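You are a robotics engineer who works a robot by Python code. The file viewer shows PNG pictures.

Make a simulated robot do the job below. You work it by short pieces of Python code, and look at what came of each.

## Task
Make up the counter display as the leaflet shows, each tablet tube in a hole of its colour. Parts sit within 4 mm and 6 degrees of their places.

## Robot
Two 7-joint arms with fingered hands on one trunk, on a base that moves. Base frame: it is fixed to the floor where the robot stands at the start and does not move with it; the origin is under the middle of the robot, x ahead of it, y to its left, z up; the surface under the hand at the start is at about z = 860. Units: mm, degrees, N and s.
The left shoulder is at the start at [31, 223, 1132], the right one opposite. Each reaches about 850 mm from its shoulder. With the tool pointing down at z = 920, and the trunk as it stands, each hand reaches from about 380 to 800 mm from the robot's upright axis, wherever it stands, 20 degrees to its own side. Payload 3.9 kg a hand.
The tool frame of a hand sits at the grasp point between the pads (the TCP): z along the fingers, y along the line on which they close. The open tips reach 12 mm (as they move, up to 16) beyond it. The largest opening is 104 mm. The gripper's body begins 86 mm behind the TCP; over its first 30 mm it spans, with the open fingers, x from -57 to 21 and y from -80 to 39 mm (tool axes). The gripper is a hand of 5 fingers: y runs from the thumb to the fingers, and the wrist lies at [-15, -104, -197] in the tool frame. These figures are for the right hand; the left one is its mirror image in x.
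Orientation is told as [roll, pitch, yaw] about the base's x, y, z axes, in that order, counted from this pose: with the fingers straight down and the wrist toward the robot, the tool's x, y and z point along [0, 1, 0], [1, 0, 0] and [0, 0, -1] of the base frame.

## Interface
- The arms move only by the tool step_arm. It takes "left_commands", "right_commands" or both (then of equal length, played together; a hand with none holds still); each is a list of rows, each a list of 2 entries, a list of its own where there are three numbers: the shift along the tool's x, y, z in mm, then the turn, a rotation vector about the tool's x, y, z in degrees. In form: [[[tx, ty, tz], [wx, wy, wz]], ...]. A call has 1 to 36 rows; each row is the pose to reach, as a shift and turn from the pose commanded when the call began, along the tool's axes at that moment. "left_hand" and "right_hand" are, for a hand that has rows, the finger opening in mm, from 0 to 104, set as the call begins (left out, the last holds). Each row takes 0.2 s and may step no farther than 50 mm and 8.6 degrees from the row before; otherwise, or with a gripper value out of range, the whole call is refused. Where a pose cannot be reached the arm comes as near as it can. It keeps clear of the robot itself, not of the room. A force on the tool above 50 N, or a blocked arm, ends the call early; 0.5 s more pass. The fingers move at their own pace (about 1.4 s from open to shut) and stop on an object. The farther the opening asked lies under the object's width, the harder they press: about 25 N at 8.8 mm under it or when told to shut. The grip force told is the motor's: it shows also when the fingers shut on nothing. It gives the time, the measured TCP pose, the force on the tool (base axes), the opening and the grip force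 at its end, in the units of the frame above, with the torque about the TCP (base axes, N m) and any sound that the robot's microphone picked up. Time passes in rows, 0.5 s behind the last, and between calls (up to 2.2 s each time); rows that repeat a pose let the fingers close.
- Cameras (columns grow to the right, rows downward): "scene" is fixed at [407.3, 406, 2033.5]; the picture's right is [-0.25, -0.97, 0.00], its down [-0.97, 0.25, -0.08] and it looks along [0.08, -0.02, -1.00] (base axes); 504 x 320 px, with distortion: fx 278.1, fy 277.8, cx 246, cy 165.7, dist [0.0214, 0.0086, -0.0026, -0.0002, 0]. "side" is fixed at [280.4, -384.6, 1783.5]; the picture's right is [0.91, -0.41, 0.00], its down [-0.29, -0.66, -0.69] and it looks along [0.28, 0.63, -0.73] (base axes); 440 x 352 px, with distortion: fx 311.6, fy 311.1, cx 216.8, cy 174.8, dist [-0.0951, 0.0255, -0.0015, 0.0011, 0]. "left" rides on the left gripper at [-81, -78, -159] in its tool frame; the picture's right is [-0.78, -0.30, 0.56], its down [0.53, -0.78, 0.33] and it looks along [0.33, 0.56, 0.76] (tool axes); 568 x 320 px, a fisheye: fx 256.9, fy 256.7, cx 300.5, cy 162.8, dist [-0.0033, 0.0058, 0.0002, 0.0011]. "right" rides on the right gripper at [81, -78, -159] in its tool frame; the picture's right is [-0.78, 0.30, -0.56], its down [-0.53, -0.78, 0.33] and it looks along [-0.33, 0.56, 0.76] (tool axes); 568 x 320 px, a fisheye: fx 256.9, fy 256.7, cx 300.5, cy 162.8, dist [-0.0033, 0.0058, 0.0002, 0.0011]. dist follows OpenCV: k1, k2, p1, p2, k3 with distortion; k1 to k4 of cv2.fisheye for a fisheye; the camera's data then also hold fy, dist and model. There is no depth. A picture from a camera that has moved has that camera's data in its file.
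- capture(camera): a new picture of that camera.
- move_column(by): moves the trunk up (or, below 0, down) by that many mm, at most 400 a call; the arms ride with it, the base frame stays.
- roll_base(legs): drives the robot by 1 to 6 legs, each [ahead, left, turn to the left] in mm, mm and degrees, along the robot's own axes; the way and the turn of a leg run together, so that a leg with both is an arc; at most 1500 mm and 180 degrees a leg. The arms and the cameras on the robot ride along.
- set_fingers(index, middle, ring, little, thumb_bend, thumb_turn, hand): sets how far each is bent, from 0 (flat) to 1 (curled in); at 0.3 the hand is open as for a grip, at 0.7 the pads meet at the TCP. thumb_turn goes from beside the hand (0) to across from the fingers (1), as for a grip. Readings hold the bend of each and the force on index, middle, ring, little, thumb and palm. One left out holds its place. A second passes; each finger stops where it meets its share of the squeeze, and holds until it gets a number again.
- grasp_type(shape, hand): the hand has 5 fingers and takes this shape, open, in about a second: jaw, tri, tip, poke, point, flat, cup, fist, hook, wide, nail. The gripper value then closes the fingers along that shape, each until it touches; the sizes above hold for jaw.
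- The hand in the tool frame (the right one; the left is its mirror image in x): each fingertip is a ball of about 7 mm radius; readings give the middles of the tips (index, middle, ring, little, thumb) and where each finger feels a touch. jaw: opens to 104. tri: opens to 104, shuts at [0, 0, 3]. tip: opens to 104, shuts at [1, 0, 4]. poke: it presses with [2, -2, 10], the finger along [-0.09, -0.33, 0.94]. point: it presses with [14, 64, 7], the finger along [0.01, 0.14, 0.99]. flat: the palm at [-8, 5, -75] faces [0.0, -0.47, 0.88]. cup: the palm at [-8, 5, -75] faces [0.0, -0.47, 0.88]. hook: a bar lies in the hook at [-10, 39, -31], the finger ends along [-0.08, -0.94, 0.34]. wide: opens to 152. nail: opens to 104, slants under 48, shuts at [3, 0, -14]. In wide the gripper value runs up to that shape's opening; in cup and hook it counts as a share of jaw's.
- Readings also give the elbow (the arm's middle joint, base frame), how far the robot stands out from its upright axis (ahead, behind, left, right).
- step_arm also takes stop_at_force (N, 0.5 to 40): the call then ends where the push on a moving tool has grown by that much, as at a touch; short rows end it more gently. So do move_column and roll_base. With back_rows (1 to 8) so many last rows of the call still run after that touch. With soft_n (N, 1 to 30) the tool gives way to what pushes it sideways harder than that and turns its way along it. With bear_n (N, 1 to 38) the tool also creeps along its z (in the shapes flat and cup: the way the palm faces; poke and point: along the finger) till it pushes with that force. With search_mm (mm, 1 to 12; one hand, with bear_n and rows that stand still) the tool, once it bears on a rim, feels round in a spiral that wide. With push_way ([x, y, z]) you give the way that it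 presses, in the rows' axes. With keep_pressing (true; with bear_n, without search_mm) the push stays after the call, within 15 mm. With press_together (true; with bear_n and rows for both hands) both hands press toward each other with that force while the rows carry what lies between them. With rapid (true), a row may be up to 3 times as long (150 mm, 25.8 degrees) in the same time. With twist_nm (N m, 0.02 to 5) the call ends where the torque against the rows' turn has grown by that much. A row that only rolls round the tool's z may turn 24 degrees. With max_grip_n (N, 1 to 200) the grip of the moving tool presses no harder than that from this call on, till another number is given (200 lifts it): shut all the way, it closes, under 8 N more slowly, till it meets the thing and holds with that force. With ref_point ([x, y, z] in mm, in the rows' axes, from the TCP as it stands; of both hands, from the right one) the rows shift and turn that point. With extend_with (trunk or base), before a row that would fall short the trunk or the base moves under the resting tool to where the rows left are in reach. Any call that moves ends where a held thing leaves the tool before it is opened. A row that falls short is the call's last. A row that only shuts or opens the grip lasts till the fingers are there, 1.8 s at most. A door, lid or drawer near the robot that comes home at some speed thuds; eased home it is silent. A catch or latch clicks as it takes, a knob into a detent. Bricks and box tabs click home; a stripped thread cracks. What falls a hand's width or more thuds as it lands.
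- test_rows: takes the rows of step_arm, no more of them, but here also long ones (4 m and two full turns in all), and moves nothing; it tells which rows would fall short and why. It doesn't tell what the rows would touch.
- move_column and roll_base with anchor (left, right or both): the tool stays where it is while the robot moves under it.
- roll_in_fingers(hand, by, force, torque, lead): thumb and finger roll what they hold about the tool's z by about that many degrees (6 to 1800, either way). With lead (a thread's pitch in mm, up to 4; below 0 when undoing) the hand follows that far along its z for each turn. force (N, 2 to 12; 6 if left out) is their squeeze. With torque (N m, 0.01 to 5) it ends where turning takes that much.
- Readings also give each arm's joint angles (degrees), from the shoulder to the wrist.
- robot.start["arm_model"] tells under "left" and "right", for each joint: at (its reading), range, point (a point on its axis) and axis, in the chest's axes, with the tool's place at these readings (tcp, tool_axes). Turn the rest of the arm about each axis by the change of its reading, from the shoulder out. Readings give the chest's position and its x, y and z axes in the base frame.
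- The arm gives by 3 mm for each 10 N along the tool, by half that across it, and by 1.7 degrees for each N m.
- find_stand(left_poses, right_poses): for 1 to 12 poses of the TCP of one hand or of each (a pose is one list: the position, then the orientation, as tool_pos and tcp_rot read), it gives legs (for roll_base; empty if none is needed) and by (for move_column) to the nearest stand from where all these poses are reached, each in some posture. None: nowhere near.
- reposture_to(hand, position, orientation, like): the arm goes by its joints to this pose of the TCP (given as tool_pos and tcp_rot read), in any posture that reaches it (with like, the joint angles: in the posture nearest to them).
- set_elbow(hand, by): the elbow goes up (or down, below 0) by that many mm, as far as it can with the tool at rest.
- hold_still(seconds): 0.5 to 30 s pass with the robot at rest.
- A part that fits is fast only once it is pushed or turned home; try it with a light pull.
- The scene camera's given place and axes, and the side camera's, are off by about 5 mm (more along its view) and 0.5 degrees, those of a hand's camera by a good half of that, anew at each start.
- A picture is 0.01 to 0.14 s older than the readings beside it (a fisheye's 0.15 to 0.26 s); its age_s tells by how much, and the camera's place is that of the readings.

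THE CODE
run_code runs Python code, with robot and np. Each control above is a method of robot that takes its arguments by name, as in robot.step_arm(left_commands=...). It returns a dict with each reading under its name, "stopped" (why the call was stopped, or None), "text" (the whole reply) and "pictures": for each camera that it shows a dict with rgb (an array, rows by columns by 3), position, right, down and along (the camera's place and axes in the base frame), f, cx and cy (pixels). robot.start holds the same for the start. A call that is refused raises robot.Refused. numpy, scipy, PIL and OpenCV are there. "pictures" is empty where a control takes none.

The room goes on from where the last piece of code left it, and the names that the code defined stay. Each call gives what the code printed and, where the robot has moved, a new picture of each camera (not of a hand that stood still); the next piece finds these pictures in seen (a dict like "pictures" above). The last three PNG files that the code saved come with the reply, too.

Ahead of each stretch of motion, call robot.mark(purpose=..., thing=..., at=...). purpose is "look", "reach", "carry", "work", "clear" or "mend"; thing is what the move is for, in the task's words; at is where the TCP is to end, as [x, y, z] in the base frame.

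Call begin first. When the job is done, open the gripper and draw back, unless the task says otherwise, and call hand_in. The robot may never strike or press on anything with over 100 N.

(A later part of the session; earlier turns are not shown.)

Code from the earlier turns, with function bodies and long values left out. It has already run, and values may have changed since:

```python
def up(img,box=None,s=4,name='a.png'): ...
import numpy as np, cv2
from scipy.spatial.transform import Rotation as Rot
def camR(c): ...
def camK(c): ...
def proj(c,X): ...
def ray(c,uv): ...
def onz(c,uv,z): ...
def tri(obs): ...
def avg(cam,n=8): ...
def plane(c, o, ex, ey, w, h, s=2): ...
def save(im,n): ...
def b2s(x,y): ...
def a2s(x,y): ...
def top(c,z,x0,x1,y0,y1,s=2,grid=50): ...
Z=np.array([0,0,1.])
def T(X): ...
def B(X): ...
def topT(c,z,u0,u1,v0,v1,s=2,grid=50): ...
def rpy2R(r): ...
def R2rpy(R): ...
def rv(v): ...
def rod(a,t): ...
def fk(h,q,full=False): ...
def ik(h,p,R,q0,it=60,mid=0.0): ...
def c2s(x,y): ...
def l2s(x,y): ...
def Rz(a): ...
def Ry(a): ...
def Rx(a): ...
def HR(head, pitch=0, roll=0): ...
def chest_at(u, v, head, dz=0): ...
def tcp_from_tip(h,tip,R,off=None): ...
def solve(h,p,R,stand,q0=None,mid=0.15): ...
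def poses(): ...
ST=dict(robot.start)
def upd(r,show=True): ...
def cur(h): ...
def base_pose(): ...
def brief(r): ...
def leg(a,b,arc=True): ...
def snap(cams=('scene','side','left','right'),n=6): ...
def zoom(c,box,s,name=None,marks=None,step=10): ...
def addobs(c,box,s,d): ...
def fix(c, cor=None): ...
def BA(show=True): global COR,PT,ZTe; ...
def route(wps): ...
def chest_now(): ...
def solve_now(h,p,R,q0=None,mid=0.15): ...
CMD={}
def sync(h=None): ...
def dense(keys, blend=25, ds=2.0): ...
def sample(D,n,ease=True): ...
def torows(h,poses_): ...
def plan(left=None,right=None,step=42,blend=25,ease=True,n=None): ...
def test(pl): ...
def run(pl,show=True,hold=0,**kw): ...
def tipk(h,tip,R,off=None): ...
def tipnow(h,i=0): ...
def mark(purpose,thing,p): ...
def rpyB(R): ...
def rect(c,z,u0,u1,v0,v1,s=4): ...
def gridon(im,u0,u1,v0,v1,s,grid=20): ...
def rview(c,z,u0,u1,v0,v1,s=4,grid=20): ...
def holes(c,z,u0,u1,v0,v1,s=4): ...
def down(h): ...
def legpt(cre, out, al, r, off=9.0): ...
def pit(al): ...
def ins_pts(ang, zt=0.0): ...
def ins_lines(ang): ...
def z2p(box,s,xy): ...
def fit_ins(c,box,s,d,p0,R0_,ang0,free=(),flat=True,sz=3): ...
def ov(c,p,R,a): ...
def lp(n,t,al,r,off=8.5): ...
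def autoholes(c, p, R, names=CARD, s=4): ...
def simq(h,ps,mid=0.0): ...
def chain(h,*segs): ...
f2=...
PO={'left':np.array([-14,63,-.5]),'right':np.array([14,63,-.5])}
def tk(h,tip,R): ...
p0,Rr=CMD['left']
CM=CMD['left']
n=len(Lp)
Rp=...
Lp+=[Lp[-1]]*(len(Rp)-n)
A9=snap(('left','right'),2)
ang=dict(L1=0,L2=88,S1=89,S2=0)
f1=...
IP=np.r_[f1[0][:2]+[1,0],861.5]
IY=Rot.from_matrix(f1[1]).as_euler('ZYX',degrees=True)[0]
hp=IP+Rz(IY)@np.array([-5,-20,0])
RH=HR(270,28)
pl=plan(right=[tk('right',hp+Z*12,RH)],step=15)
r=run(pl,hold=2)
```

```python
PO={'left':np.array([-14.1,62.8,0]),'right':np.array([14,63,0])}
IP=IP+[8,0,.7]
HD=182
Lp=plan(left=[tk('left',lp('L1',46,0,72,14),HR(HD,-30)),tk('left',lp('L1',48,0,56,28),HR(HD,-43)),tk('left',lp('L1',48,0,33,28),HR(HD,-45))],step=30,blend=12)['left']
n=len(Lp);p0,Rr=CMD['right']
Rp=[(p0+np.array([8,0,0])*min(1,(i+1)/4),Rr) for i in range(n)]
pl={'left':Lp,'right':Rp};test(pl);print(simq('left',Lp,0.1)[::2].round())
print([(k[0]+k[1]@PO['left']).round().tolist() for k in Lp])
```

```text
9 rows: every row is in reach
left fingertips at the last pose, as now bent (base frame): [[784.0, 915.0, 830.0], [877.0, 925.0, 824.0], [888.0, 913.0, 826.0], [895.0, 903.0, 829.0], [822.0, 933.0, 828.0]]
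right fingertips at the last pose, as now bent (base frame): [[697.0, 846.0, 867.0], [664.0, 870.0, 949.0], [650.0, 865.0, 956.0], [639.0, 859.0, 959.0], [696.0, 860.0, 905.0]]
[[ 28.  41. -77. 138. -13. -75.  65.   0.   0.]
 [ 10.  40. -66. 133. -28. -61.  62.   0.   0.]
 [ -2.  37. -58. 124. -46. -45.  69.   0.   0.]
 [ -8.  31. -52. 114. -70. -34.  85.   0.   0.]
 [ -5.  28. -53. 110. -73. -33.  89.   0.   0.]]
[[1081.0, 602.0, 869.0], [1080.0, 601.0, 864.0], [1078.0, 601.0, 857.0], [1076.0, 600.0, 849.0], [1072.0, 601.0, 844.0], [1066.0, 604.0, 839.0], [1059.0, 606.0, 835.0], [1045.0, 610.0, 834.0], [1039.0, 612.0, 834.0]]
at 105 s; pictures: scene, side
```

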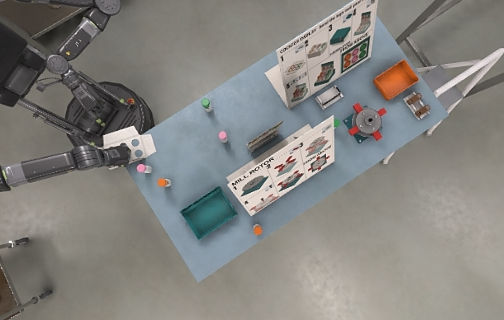

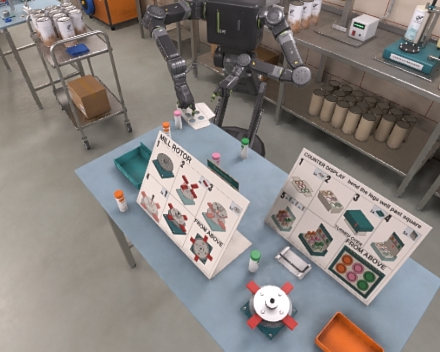

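```python
mark('reach','outer long leg of the insert',Lp[-1][0])
r=run(pl)
print(tipnow('left').round(1),tipnow('right').round(1))
if r['stopped'] is None and np.linalg.norm(tipnow('left')-lp('L1',48,0,33,28))<5:
    loc=lambda x,y,h: IP+Rz(IY)@np.array([x,y,h])
    ks=[tk('left',lp('L1',48,al,rr,off),HR(HD,pt)) for al,rr,off,pt in [(0,32,12,-45),(25,30,9.5,-44),(50,28,9,-42),(72,27,9,-38),(92,26,9,-34)]]
    ks+=[tk('left',loc(46,53,26),HR(HD,-30)),tk('left',loc(31,58,26),HR(HD,-27))]
    pl=plan(left=ks,step=13,blend=3);test(pl)
    mark('work','outer long leg of the insert: bend it past square',pl['left'][-1][0])
    r=run(pl,hold=1)
    print(tipnow('left').round(1),r['left_fingertips'][0],tipnow('right').round(1))
A9=snap(('left','right'),2)
zoom(A9['right'],(120,0,420,280),4,'a.png')
```

```text
t=107.1 stopped=None base=[1403.4  760.8 -155.6]
left p=[1085.6  597.   787.4] hpr=[-178.1  -43.1   -0.5] F=[-0.3 -1.7 -0.2] w=0.2 ff=[0.0, 0.0, 0.0, 0.0, 0.0, 0.0] q=[ 24.  37. -88. 111. -62. -58. 100.]
right p=[918.5 624.8 898.7] hpr=[-90.1  27.   -0.1] F=[-2.6 -0.7  5.8] w=0.0 ff=[5.5, 0.0, 0.1, 0.0, 0.0, 0.0] q=[ 101.   15. -123.   76.  110.  -54.  -13.]
right_touch: [[11.3, 69.8, 5.3], -, -, -, -]
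left joints allow a turn about the tool's z of: [120.0, -120.0]
right joints allow a turn about the tool's z of: [150.0, -60.0]
[1039.2  609.7  830.2] [932.7 567.7 869.6]
13 rows: every row is in reach
left fingertips at the last pose, as now bent (base frame): [[727.0, 921.0, 883.0], [818.0, 929.0, 904.0], [828.0, 917.0, 908.0], [834.0, 907.0, 912.0], [764.0, 938.0, 893.0]]
t=110.4 stopped=None base=[1403.4  760.8 -155.6]
left p=[1046.   621.5  854.4] hpr=[-178.4  -25.4   -0.5] F=[ 2.5  1.6 -1.9] w=0.2 ff=[2.7, 0.0, 0.1, 0.0, 0.0, 0.0] q=[ 39.  30. -83. 123. -17. -70.  72.]
right p=[917.8 626.1 898.7] hpr=[-90.3  26.9  -0.2] F=[-2.9  0.6  6.6] w=96.0 ff=[6.7, 0.1, 0.0, 0.1, 0.0, 0.1] q=[ 101.   16. -123.   76.  110.  -54.  -12.]
left_touch: [[-10.1, 69.9, -3.9], -, -, -, -]
right_touch: [[10.0, 69.5, 5.7], -, -, -, -]
left joints allow a turn about the tool's z of: [100.0, -80.0]
[988.9 634.2 881.2] [-14.2, 62.8, 0.3] [931.3 570.2 870.2]
at 110 s; pictures: scene, right, left, side, a.png
```

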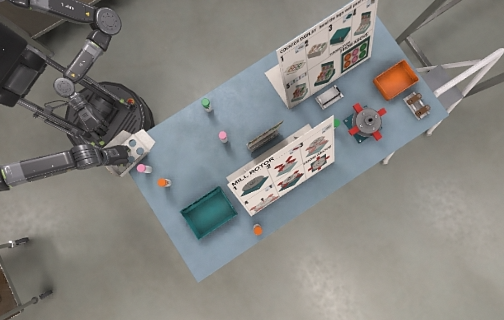

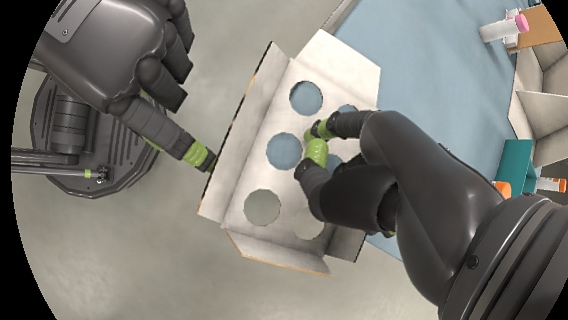

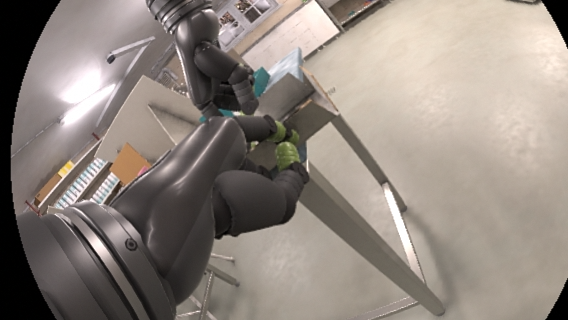

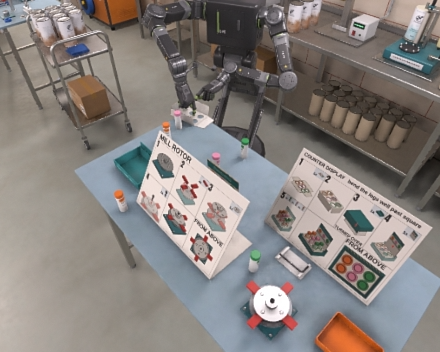

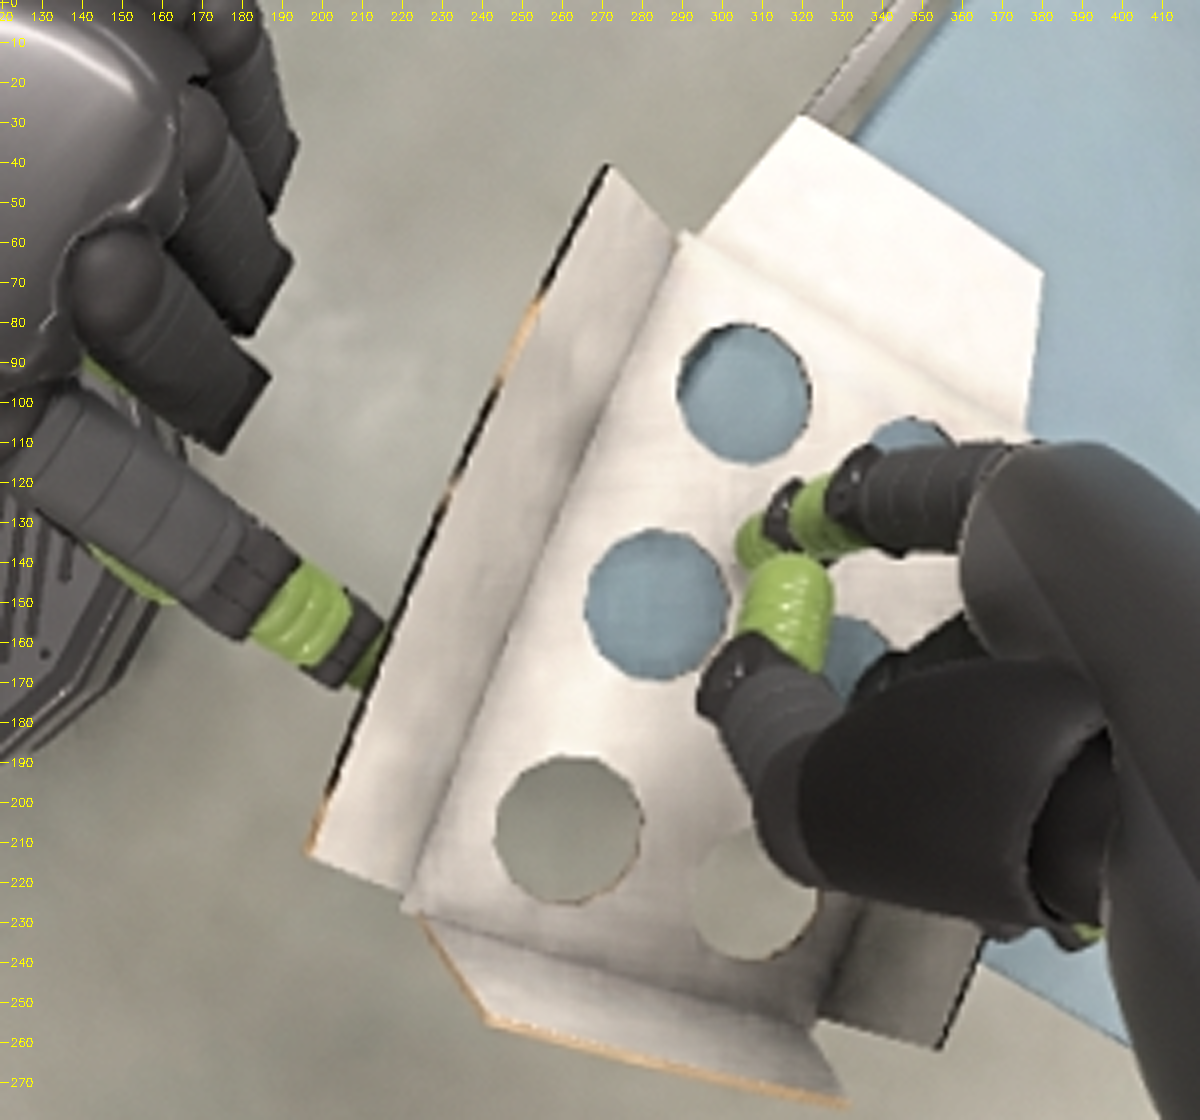

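```python
ang=dict(L1=70,L2=88,S1=89,S2=0)
f1=fit_ins(A9['right'],(120,0),4,dict(h00=(569,830),h10=(657,604),h20=(744,393),S2m=(1043,271),S2p=(803,114),L1p=(309,853),L1m=(609,166),S1p=(490,1016),S1m=(845,1100),L2p=(937,1049)),IP,Rz(5),ang,('L1','L2','S1'))
IP=np.r_[f1[0][:2]+[1,0],862.2];IY=Rot.from_matrix(f1[1]).as_euler('ZYX',degrees=True)[0]
L_=lambda X: (Rz(IY).T@(X-IP)).round(1)
print('holder',L_(tipnow('right')),'worker',L_(tipnow('left')))
print(CMD['left'][0],cur('left')[0])
print([ (k,(IP+Rz(IY)@v).round()) for k,v in ins_pts(ang).items() if k.startswith('S2')])
```

```text
right p [915.1 587.3 862.1] ypr [10.3 -0.9 -0.5] {'L1': 55.7, 'L2': 84.7, 'S1': 87.8, 'S2': 0.0} rms 0.34
holder [ 11.9 -19.5   8. ] worker [80.  33.2 19. ]
[1045.78494578  623.33438107  859.68939662] [1046.04608014  621.51558165  854.4       ]
[('S2p', array([978., 470., 862.])), ('S2pb', array([979., 516., 862.])), ('S2m', array([900., 456., 862.])), ('S2mb', array([882., 498., 862.]))]
at 110 s; pictures: none, as the robot has not moved
```

```python
sync('left')
loc=lambda x,y,h: IP+Rz(IY)@np.array([x,y,h])
ks=[tk('left',loc(72,38,22),HR(HD,-26)),tk('left',loc(63,43,24),HR(HD,-26))]
pl=plan(left=ks,step=6,blend=2)
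pl['right']=[(CMD['right'][0]-Z*1.0,CMD['right'][1])]*len(pl['left'])
mark('mend','insert: swing its last short leg over the edge',pl['left'][-1][0])
r=run(pl)
print(tipnow('left').round(1),tipnow('right').round(1))
A9=snap(('right',),2)
zoom(A9['right'],(120,0,420,300),4,'a.png')
```

```text
t=112.0 stopped=None base=[1403.4  760.8 -155.6]
left p=[1027.4  627.8  860.1] hpr=[-177.8  -25.4    0. ] F=[ 1.5  0.6 -1.6] w=0.2 ff=[2.4, 0.1, 0.0, 0.1, 0.1, 0.0] q=[ 40.  26. -82. 120. -15. -72.  71.]
right p=[917.  625.2 898.2] hpr=[-90.4  26.7  -0.2] F=[-2.  -0.4  8.5] w=0.0 ff=[7.6, 0.0, 0.0, 0.0, 0.1, 0.0] q=[ 101.   16. -123.   77.  110.  -54.  -12.]
left_touch: [[-11.4, 70.3, -2.6], -, -, -, -]
right_touch: [[10.8, 69.9, 5.1], -, -, -, -]
left joints allow a turn about the tool's z of: [100.0, -80.0]
right joints allow a turn about the tool's z of: [150.0, -60.0]
[970.  639.8 886.8] [930.5 569.2 869.9]
at 112 s; pictures: scene, right, left, side, a.png
```

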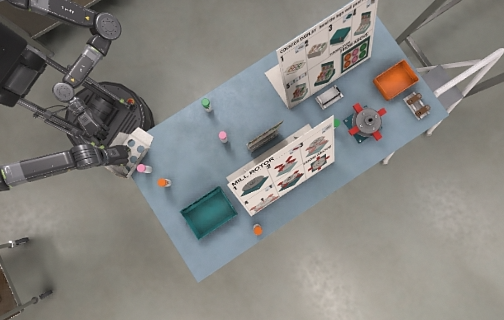

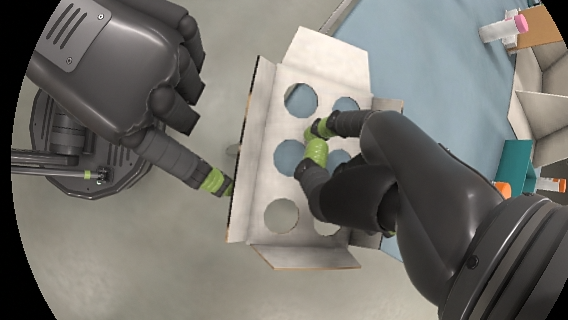

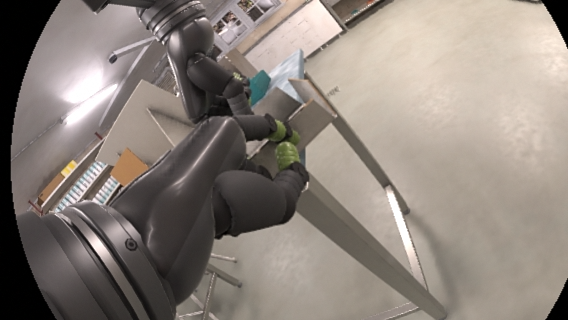

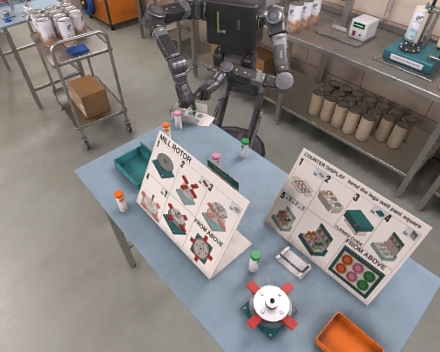

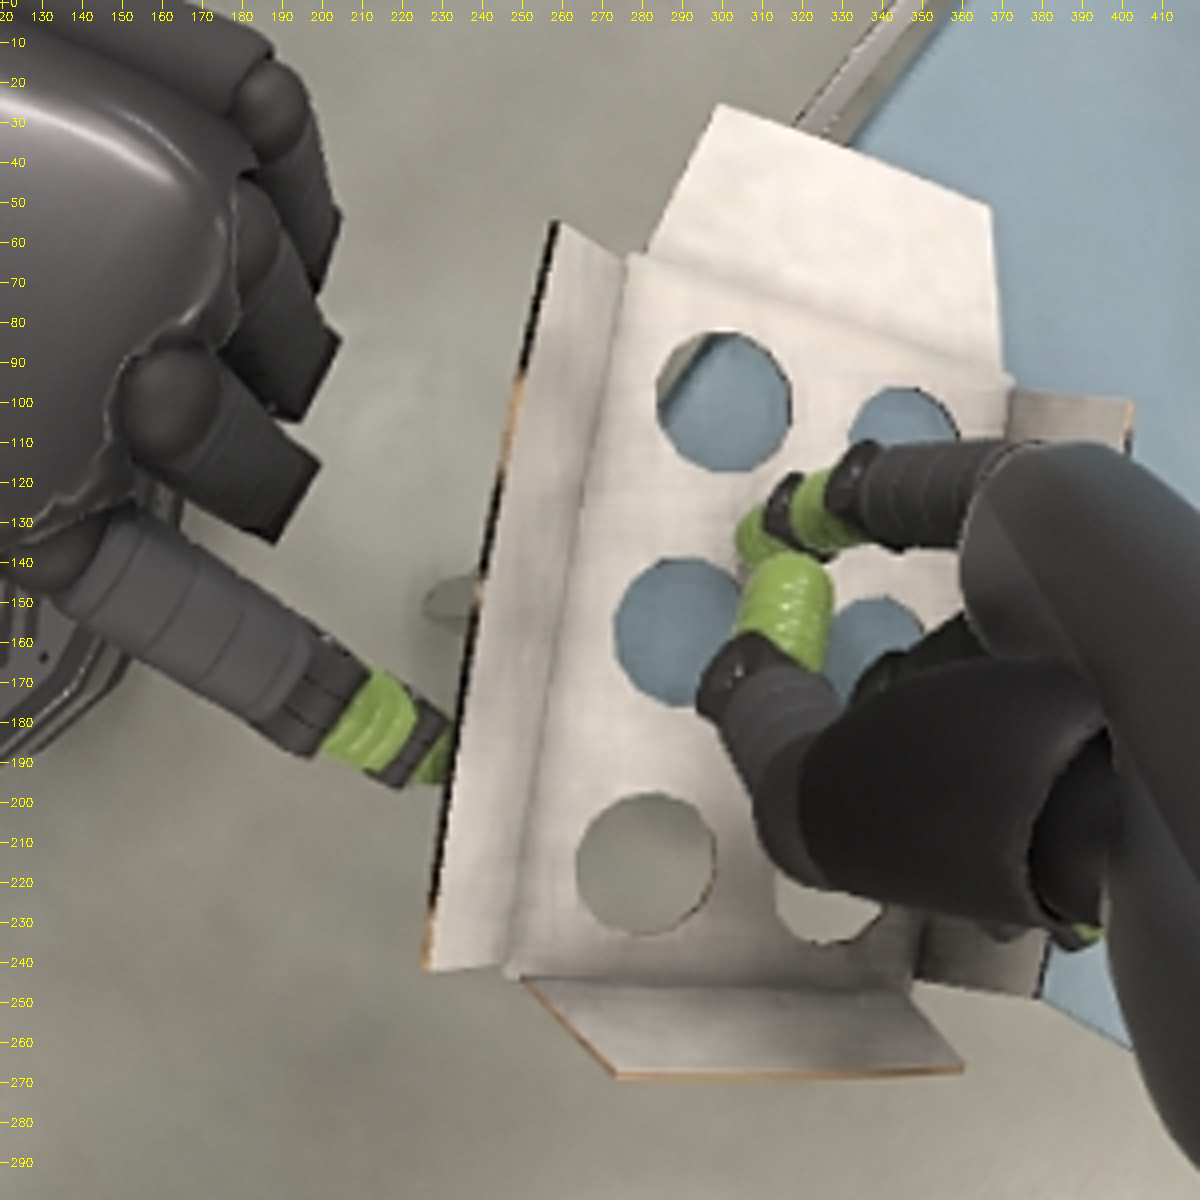

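```python
ang=dict(L1=65,L2=88,S1=89,S2=0)
f1=fit_ins(A9['right'],(120,0),4,dict(h00=(647,864),h20=(724,401),S2m=(991,207),S2p=(719,103),L1p=(430,970),L1m=(559,222),S1p=(618,1073),S1m=(962,1066),L2p=(1036,996),L2m=(1127,403),cpm=(629,252)),IP,Rz(20),ang,('L1','L2','S1'))
IP=np.r_[f1[0][:2]+[1,0],862.2];IY=Rot.from_matrix(f1[1]).as_euler('ZYX',degrees=True)[0]
print('holder',L_(tipnow('right')),'worker',L_(tipnow('left')))
print([ (k,(IP+Rz(IY)@v).round()) for k,v in ins_pts(ang).items() if k.startswith('S2') or k[0]=='c'])
```

```text
right p [910.  584.8 861.7] ypr [23.1 -0.5  0.1] {'L1': 59.8, 'L2': 87.0, 'S1': 87.5, 'S2': 0.0} rms 0.37
holder [ 11.8 -22.    7.7] worker [75.8 27.5 24.6]
[('S2p', array([997., 484., 862.])), ('S2pb', array([988., 529., 862.])), ('S2m', array([924., 453., 862.])), ('S2mb', array([898., 491., 862.])), ('cpp', array([927., 680., 862.])), ('cpm', array([991., 530., 862.])), ('cmp', array([831., 639., 862.])), ('cmm', array([895., 489., 862.]))]
at 112 s; pictures: none, as the robot has not moved
```

```python
loc=lambda x,y,h: IP+Rz(IY)@np.array([x,y,h])
Lp=plan(left=[tk('left',loc(90,26,17),HR(HD,-30)),tk('left',loc(106,18,10),HR(HD,-36)),tk('left',loc(108,-18,3),HR(HD,-42))],step=20,blend=5)['left']
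hp=loc(-7,-22,0);RH=HR(282,30)
p0,Rr=CMD['right']
Rp=[CMD['right']]*5+[(p0+Z*7,Rr),tk('right',(tipnow('right')+hp)/2*[1,1,0]+Z*878,HR(275,29)),tk('right',hp+Z*15,HR(280,30))]+[tk('right',hp+Z*z,RH) for z in [11,7.5,4.5,2]]
Lp+=[Lp[-1]]*(len(Rp)-len(Lp))
pl={'left':Lp,'right':Rp};test(pl)
mark('mend','insert: hold the deck clear of the long leg',Rp[-1][0])
r=run(pl,hold=1)
print(L_(tipnow('left')),L_(tipnow('right')))
A9=snap(('right',),2)
zoom(A9['right'],(120,0,420,300),4,'a.png',ov(A9['right'],IP,Rz(IY),dict(L1=30,L2=88,S1=89,S2=0)))
```

```text
12 rows: every row is in reach
left fingertips at the last pose, as now bent (base frame): [[762.0, 908.0, 867.0], [855.0, 919.0, 862.0], [866.0, 907.0, 865.0], [873.0, 897.0, 868.0], [800.0, 926.0, 865.0]]
right fingertips at the last pose, as now bent (base frame): [[680.0, 830.0, 865.0], [643.0, 845.0, 949.0], [631.0, 837.0, 956.0], [621.0, 829.0, 959.0], [676.0, 844.0, 904.0]]
t=115.1 stopped=None base=[1403.4  760.8 -155.6]
left p=[1062.2  598.9  823.2] hpr=[-177.8  -41.9    0.4] F=[ 0.2 -0.2 -0.5] w=96.2 ff=[0.0, 0.0, 0.1, 0.1, 0.1, 0.0] q=[ 29.  36. -87. 116. -52. -61.  92.]
right p=[888.4 610.9 898.9] hpr=[-78.2  29.2  -0.1] F=[-1.1  1.9  8. ] w=96.1 ff=[7.6, 0.1, 0.0, 0.0, 0.1, 0.0] q=[  97.   11. -118.   63.  113.  -62.  -32.]
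right_touch: [[10.2, 67.1, 5.0], -, -, -, -]
left joints allow a turn about the tool's z of: [120.0, -110.0]
right joints allow a turn about the tool's z of: [140.0, -40.0]
[105.8 -16.4   2.6] [ -7.3 -21.3   7.4]
at 115 s; pictures: scene, right, left, side, a.png
```

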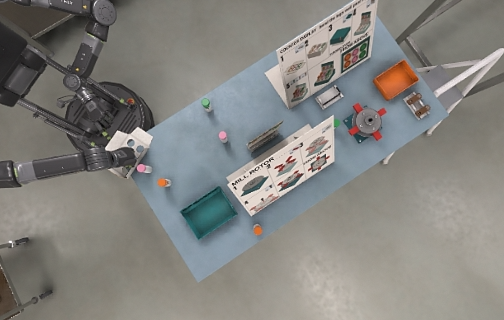

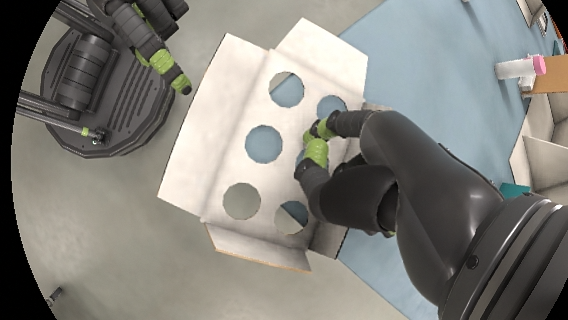

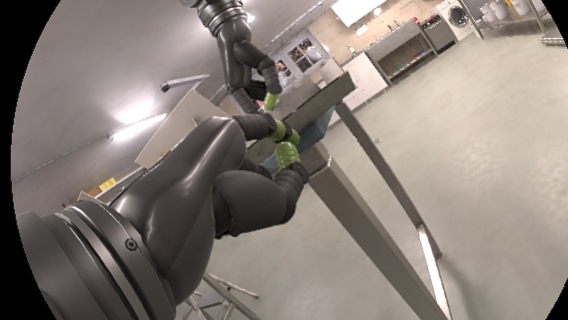

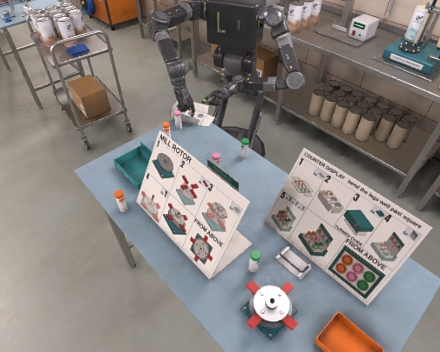

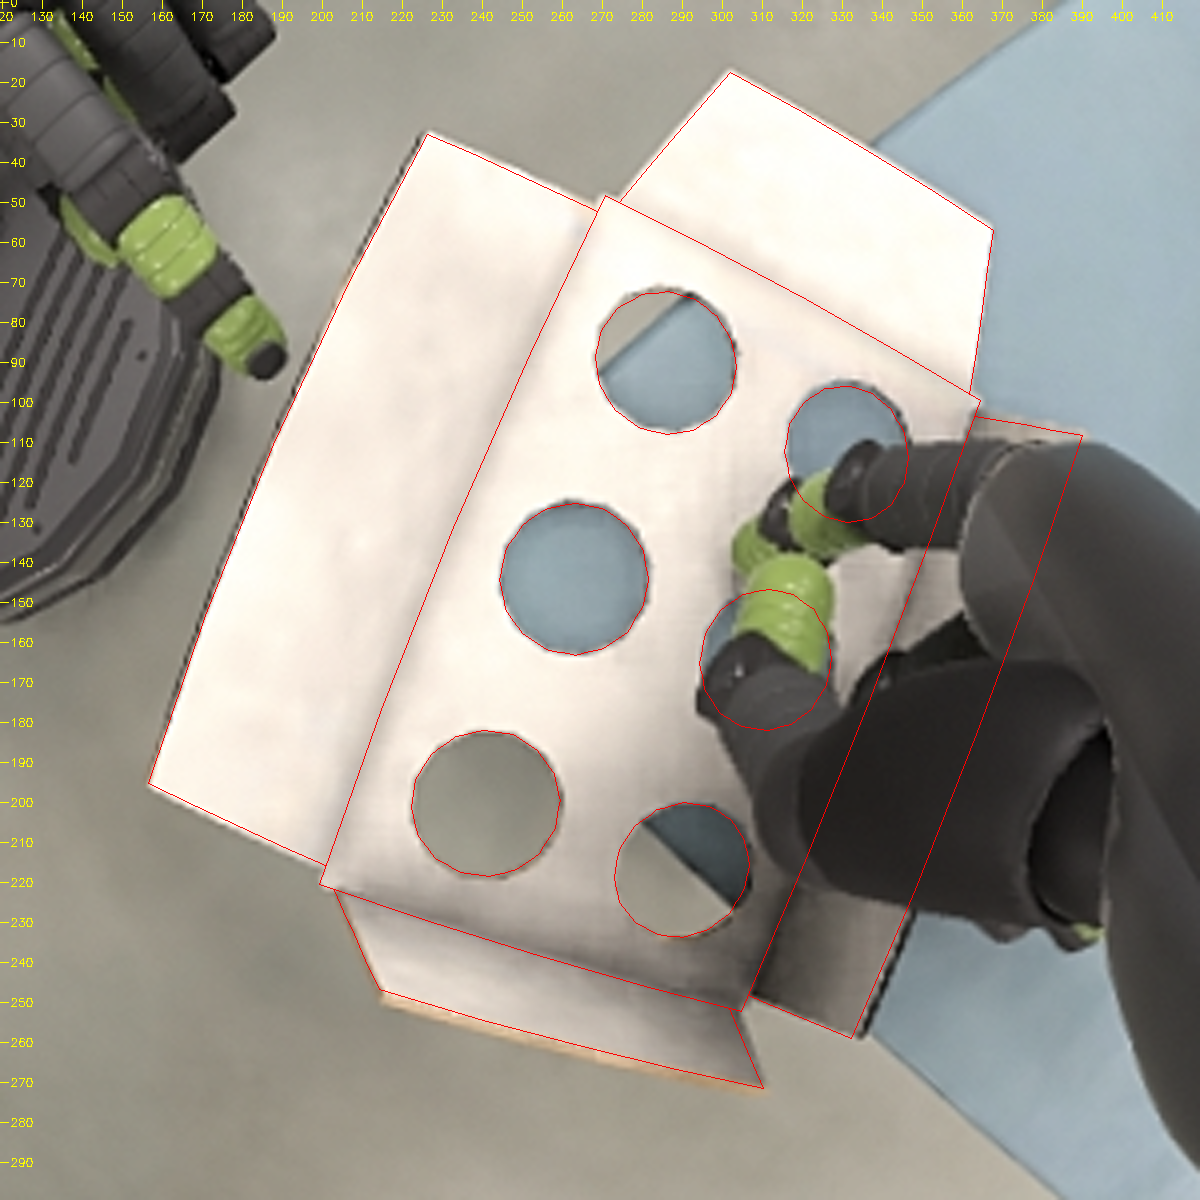

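```python
IP[2]=861.3;sync('left')
seq=[(22,36,11,-43),(45,30,9.5,-42),(70,28,9,-38),(95,27,9,-33),(118,28,9,-28),(140,30,8.5,-23),(157,32,8.5,-19),(168,32,8,-16)]
ks=[tk('left',lp('L1',-20,al,rr,off),HR(HD,pt)) for al,rr,off,pt in seq]
pl=plan(left=ks,step=14,blend=3);n=len(pl['left'])
p0,Rr=CMD['right']
pl['right']=[(p0-Z*3*min(1,(i+1)/2),Rr) for i in range(n)]
test(pl)
mark('work','outer long leg of the insert: bend it past square',pl['left'][-1][0])
r=run(pl,hold=1)
print(L_(tipnow('left')),L_(tipnow('right')),r['right_fingertips'][0])
A9=snap(('right',),2)
zoom(A9['right'],(120,0,420,300),4,'a.png')
```

```text
15 rows: every row is in reach
left fingertips at the last pose, as now bent (base frame): [[702.0, 850.0, 877.0], [788.0, 857.0, 913.0], [798.0, 845.0, 918.0], [803.0, 834.0, 921.0], [737.0, 866.0, 894.0]]
right fingertips at the last pose, as now bent (base frame): [[680.0, 831.0, 863.0], [643.0, 845.0, 946.0], [631.0, 837.0, 953.0], [621.0, 829.0, 956.0], [676.0, 844.0, 901.0]]
t=118.7 stopped=None base=[1403.3  760.8 -155.6]
left p=[1002.4  563.5  861.9] hpr=[-178.6  -16.2    0. ] F=[ 0.7 -0.5  1.9] w=0.2 ff=[2.0, 0.1, 0.2, 0.1, 0.0, 0.0] q=[ 52.  33. -82. 116.   7. -64.  68.]
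right p=[886.6 610.5 900.1] hpr=[-78.6  28.5  -0.3] F=[-3.3  3.6 16.1] w=0.3 ff=[15.7, 0.0, 0.1, 0.1, 0.0, 0.0] q=[  97.   11. -118.   63.  112.  -62.  -32.]
left_touch: [[-12.6, 64.5, 4.3], -, -, -, -]
right_touch: [[10.6, 68.5, 6.1], -, -, -, -]
left joints allow a turn about the tool's z of: [70.0, -70.0]
right joints allow a turn about the tool's z of: [140.0, -40.0]
[ 24.1 -19.9  19.3] [ -9.9 -22.6   7.5] [13.7, 62.5, 1.6]
at 119 s; pictures: scene, right, left, side, a.png
```

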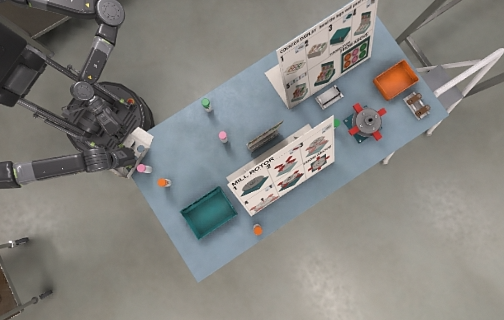

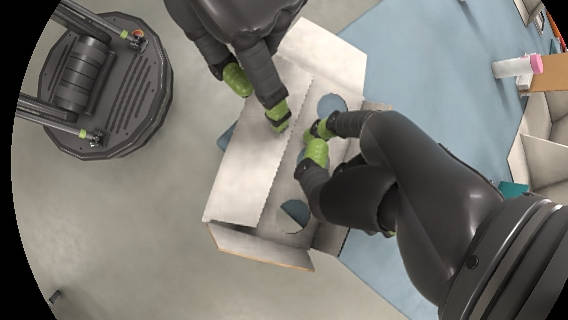

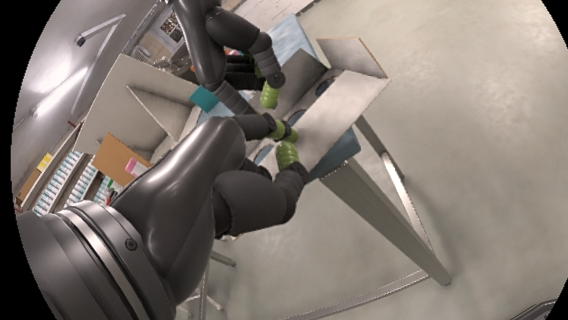

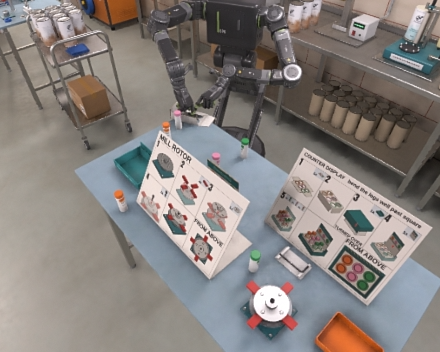

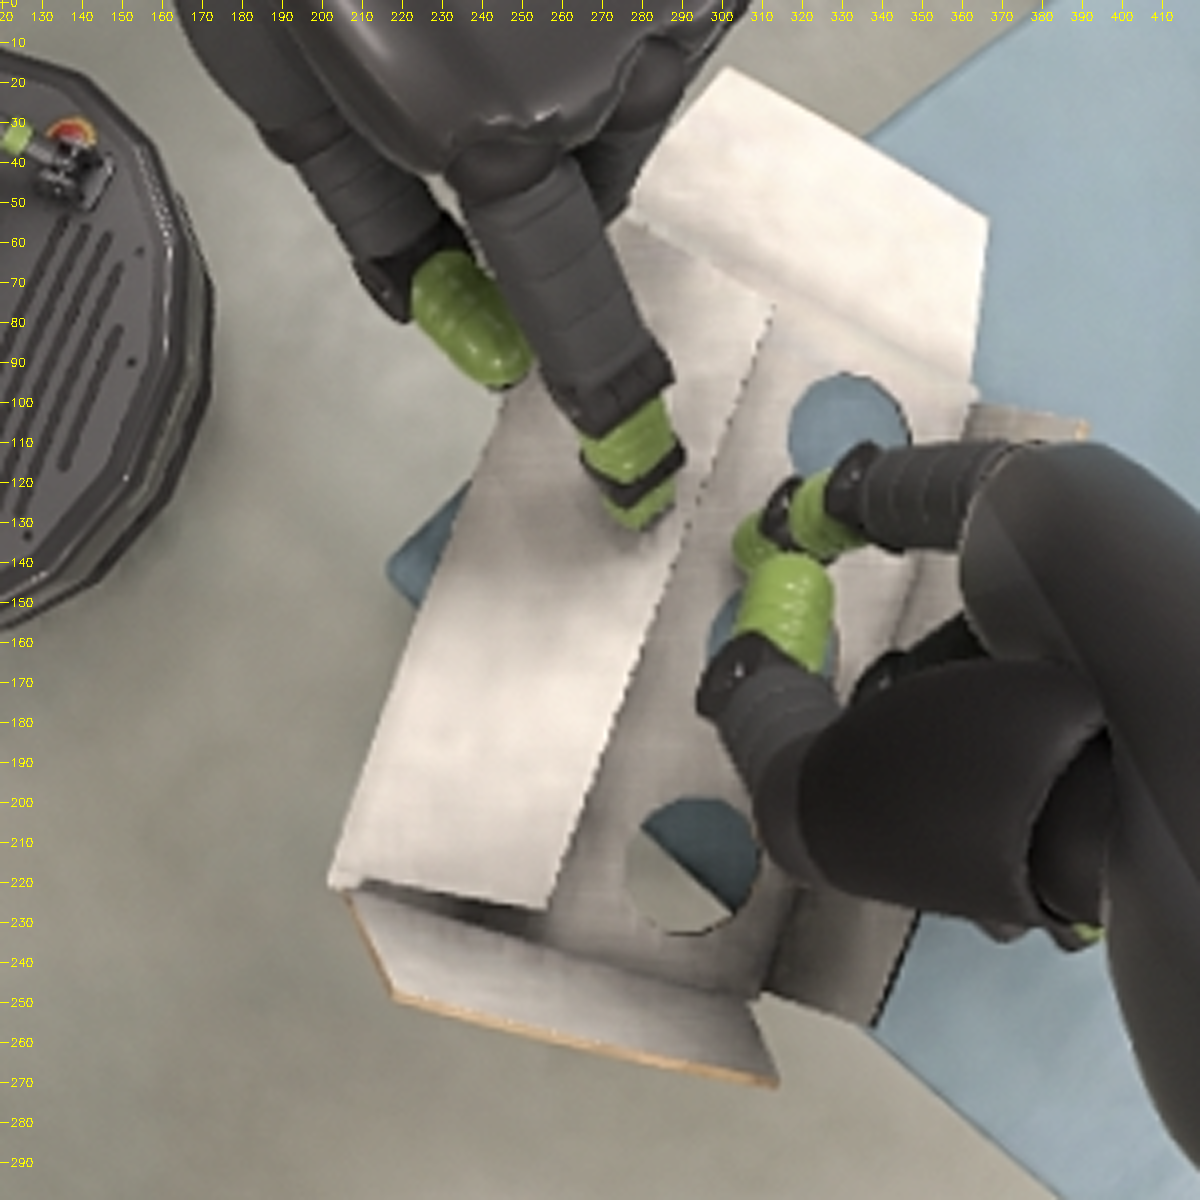

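```python
ang=dict(L1=160,L2=88,S1=89,S2=0)
f1=fit_ins(A9['right'],(120,0),4,dict(h01=(693,866),S2m=(989,217),S2p=(727,66),L1p=(547,909),L1m=(776,303),S1p=(394,992),S1m=(779,1082),L2p=(870,1025),cpp=(328,887)),IP,Rz(IY),ang,('L1','L2','S1'))
A9=snap(('left',),2)
zoom(A9['left'],(230,20,410,200),6,'a.png',ov(A9['left'],*f1))
print(CMD['left'][0],cur('left')[0],ST['left_fingertips'][0])
```

```text
right p [911.  582.  863.6] ypr [23.8 -0.3 -0. ] {'L1': 157.7, 'L2': 87.4, 'S1': 88.0, 'S2': 0.0} rms 0.35
[1000.71346638  563.38550071  858.46832897] [1002.41359289  563.47847234  861.9       ] [-13.9, 63.9, -0.9]
at 119 s; pictures: a.png
```

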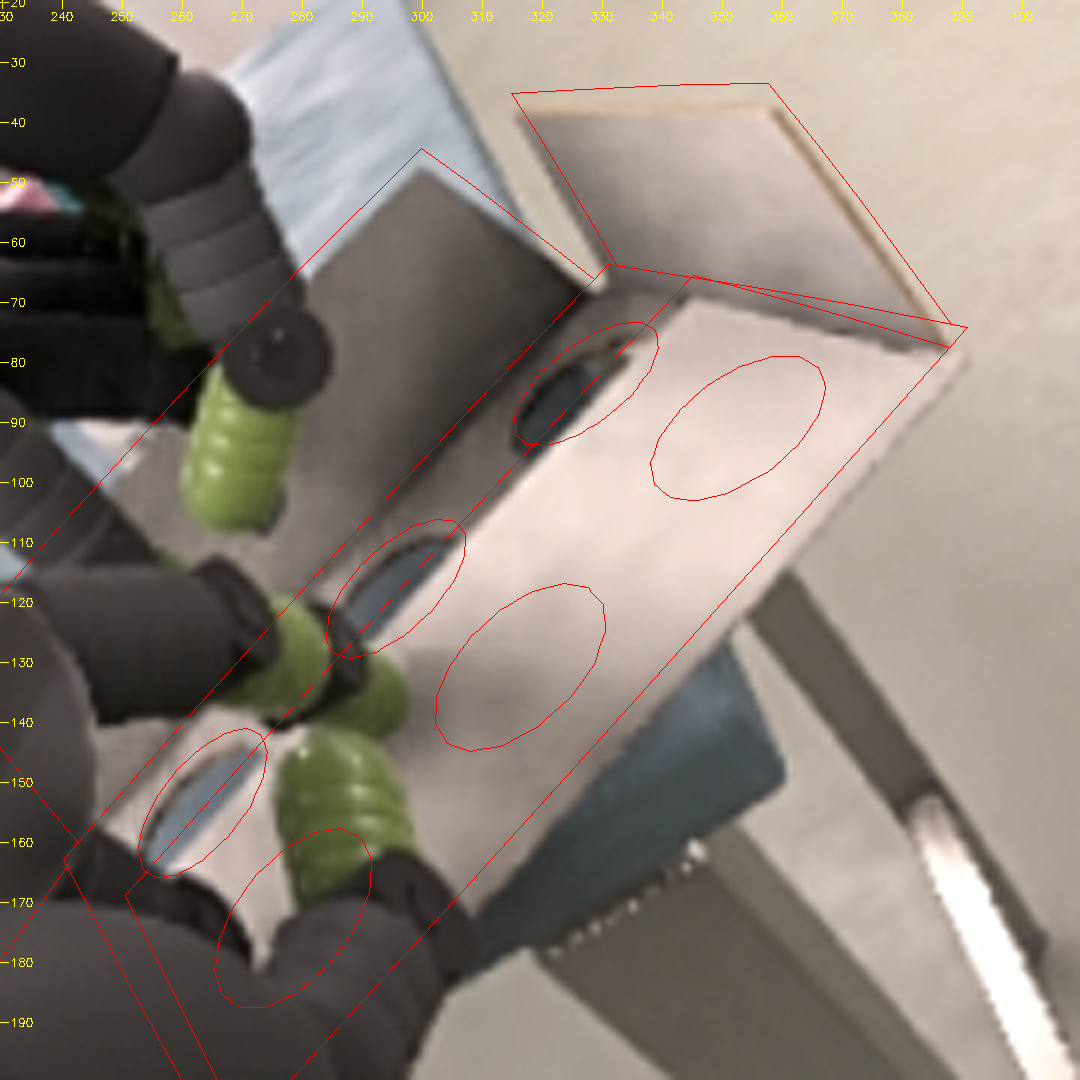

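```python
IP=np.array([911.5,582.5,861.3]);IY=23.7
p0,Rr=CMD['left']
mark('work','outer long leg of the insert: bend it past square',p0-Z*4)
r=run({'left':[(p0-Z*4,Rr)]*2},show=False)
print('pressed to',L_(tipnow('left')),ST['left_finger forces'][0])
A9=snap(('right',),1)
zoom(A9['right'],(170,40,350,280),4,'b.png',ov(A9['right'],f1[0],f1[1],dict(f1[2],L1=166)))
rel=[tk('left',lp('L1',t,al,rr,off),HR(HD,pt)) for t,al,rr,off,pt in [(-20,148,32,9,-17),(-20,122,33,9,-20),(-20,95,33,10,-23),(-26,74,36,13,-26)]]
s2=lp('S2',24,0,32,30)
go=[tk('left',loc(100,-85,5),HR(HD,-38)),tk('left',s2+[32,2,-2],HR(HD,-45)),tk('left',s2,HR(HD,-45))]
P_=chain('left',(rel,dict(step=15,blend=3)),(go,dict(step=28,blend=12)))
test({'left':P_});print(s2);print([(k[0]+k[1]@PO['left']).round().tolist() for k in P_])
```

```text
pressed to [ 24.  -16.7  14.4] 2.3
16 rows: every row is in reach
left fingertips at the last pose, as now bent (base frame): [[767.0, 780.0, 833.0], [860.0, 790.0, 823.0], [871.0, 778.0, 825.0], [878.0, 768.0, 828.0], [806.0, 798.0, 829.0]]
[979.09697489 488.2190423  831.3       ]
[[942.0, 576.0, 876.0], [947.0, 576.0, 885.0], [956.0, 580.0, 892.0], [967.0, 585.0, 895.0], [979.0, 588.0, 894.0], [988.0, 589.0, 893.0], [991.0, 589.0, 892.0], [996.0, 584.0, 889.0], [1009.0, 571.0, 882.0], [1026.0, 555.0, 873.0], [1034.0, 539.0, 862.0], [1025.0, 520.0, 850.0], [1017.0, 502.0, 837.0], [1002.0, 490.0, 830.0], [985.0, 489.0, 831.0], [979.0, 488.0, 831.0]]
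at 119 s; pictures: scene, left, side, b.png
```

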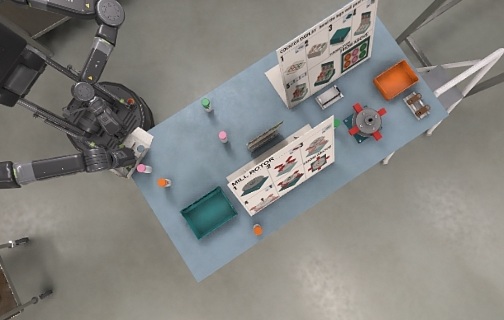

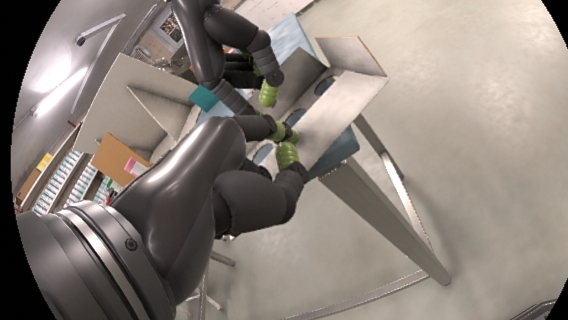

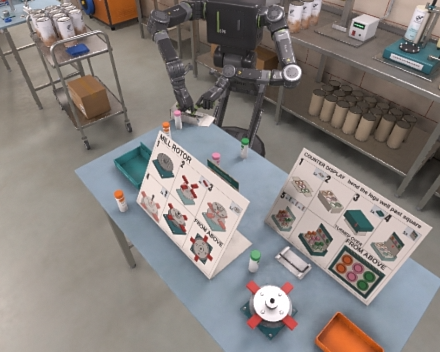

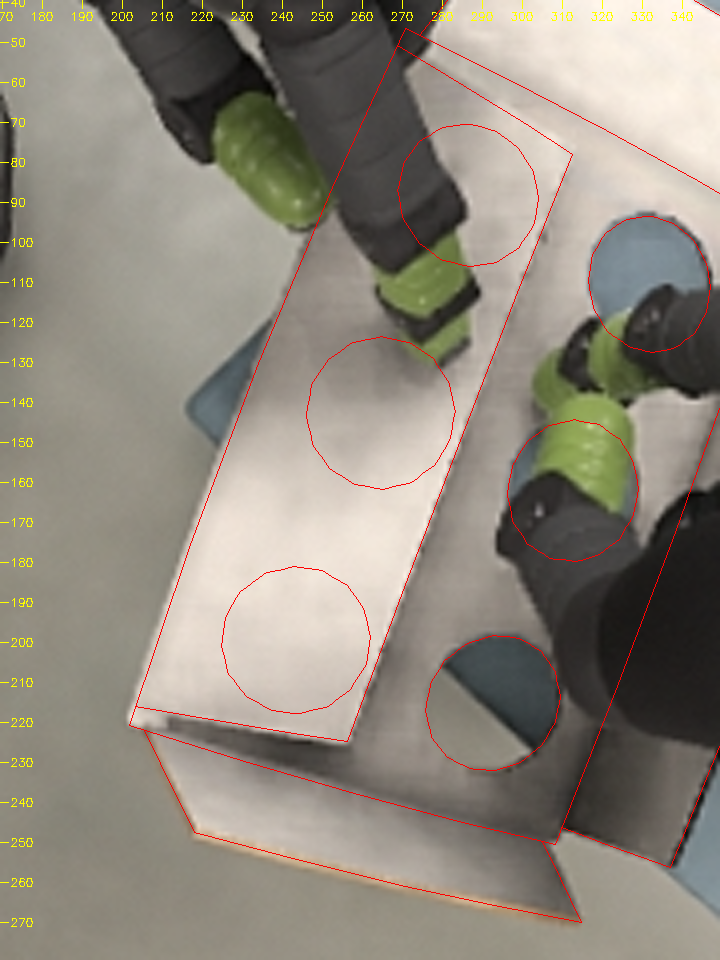

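```python
mark('reach','inner short leg of the insert',P_[-1][0])
r=run({'left':P_})
print(tipnow('left').round(1),L_(tipnow('left')),L_(tipnow('right')))
A9=snap(('right','left'),2)
zoom(A9['right'],(120,0,420,300),4,'a.png',ov(A9['right'],f1[0],f1[1],dict(f1[2],L1=88)))
```

```text
t=123.0 stopped=None base=[1403.4  760.8 -155.6]
left p=[1028.5  473.4  787.1] hpr=[-178.2  -45.    -0.2] F=[-0.  -0.7 -0.6] w=95.9 ff=[0.1, 0.0, 0.1, 0.0, 0.0, 0.0] q=[ 31.  45. -81. 101. -66. -42. 117.]
right p=[888.5 610.7 898.9] hpr=[-78.2  28.4  -0.1] F=[-0.5  2.2 12.5] w=0.3 ff=[13.1, 0.0, 0.0, 0.0, 0.0, 0.1] q=[  97.   11. -118.   63.  112.  -62.  -32.]
right_touch: [[11.9, 73.4, 2.1], -, -, -, -]
left joints allow a turn about the tool's z of: [110.0, -180.0]
[984.5 485.2 830.8] [  27.7 -118.4  -30.5] [ -7.5 -25.8   8.9]
at 123 s; pictures: scene, left, side, a.png
```

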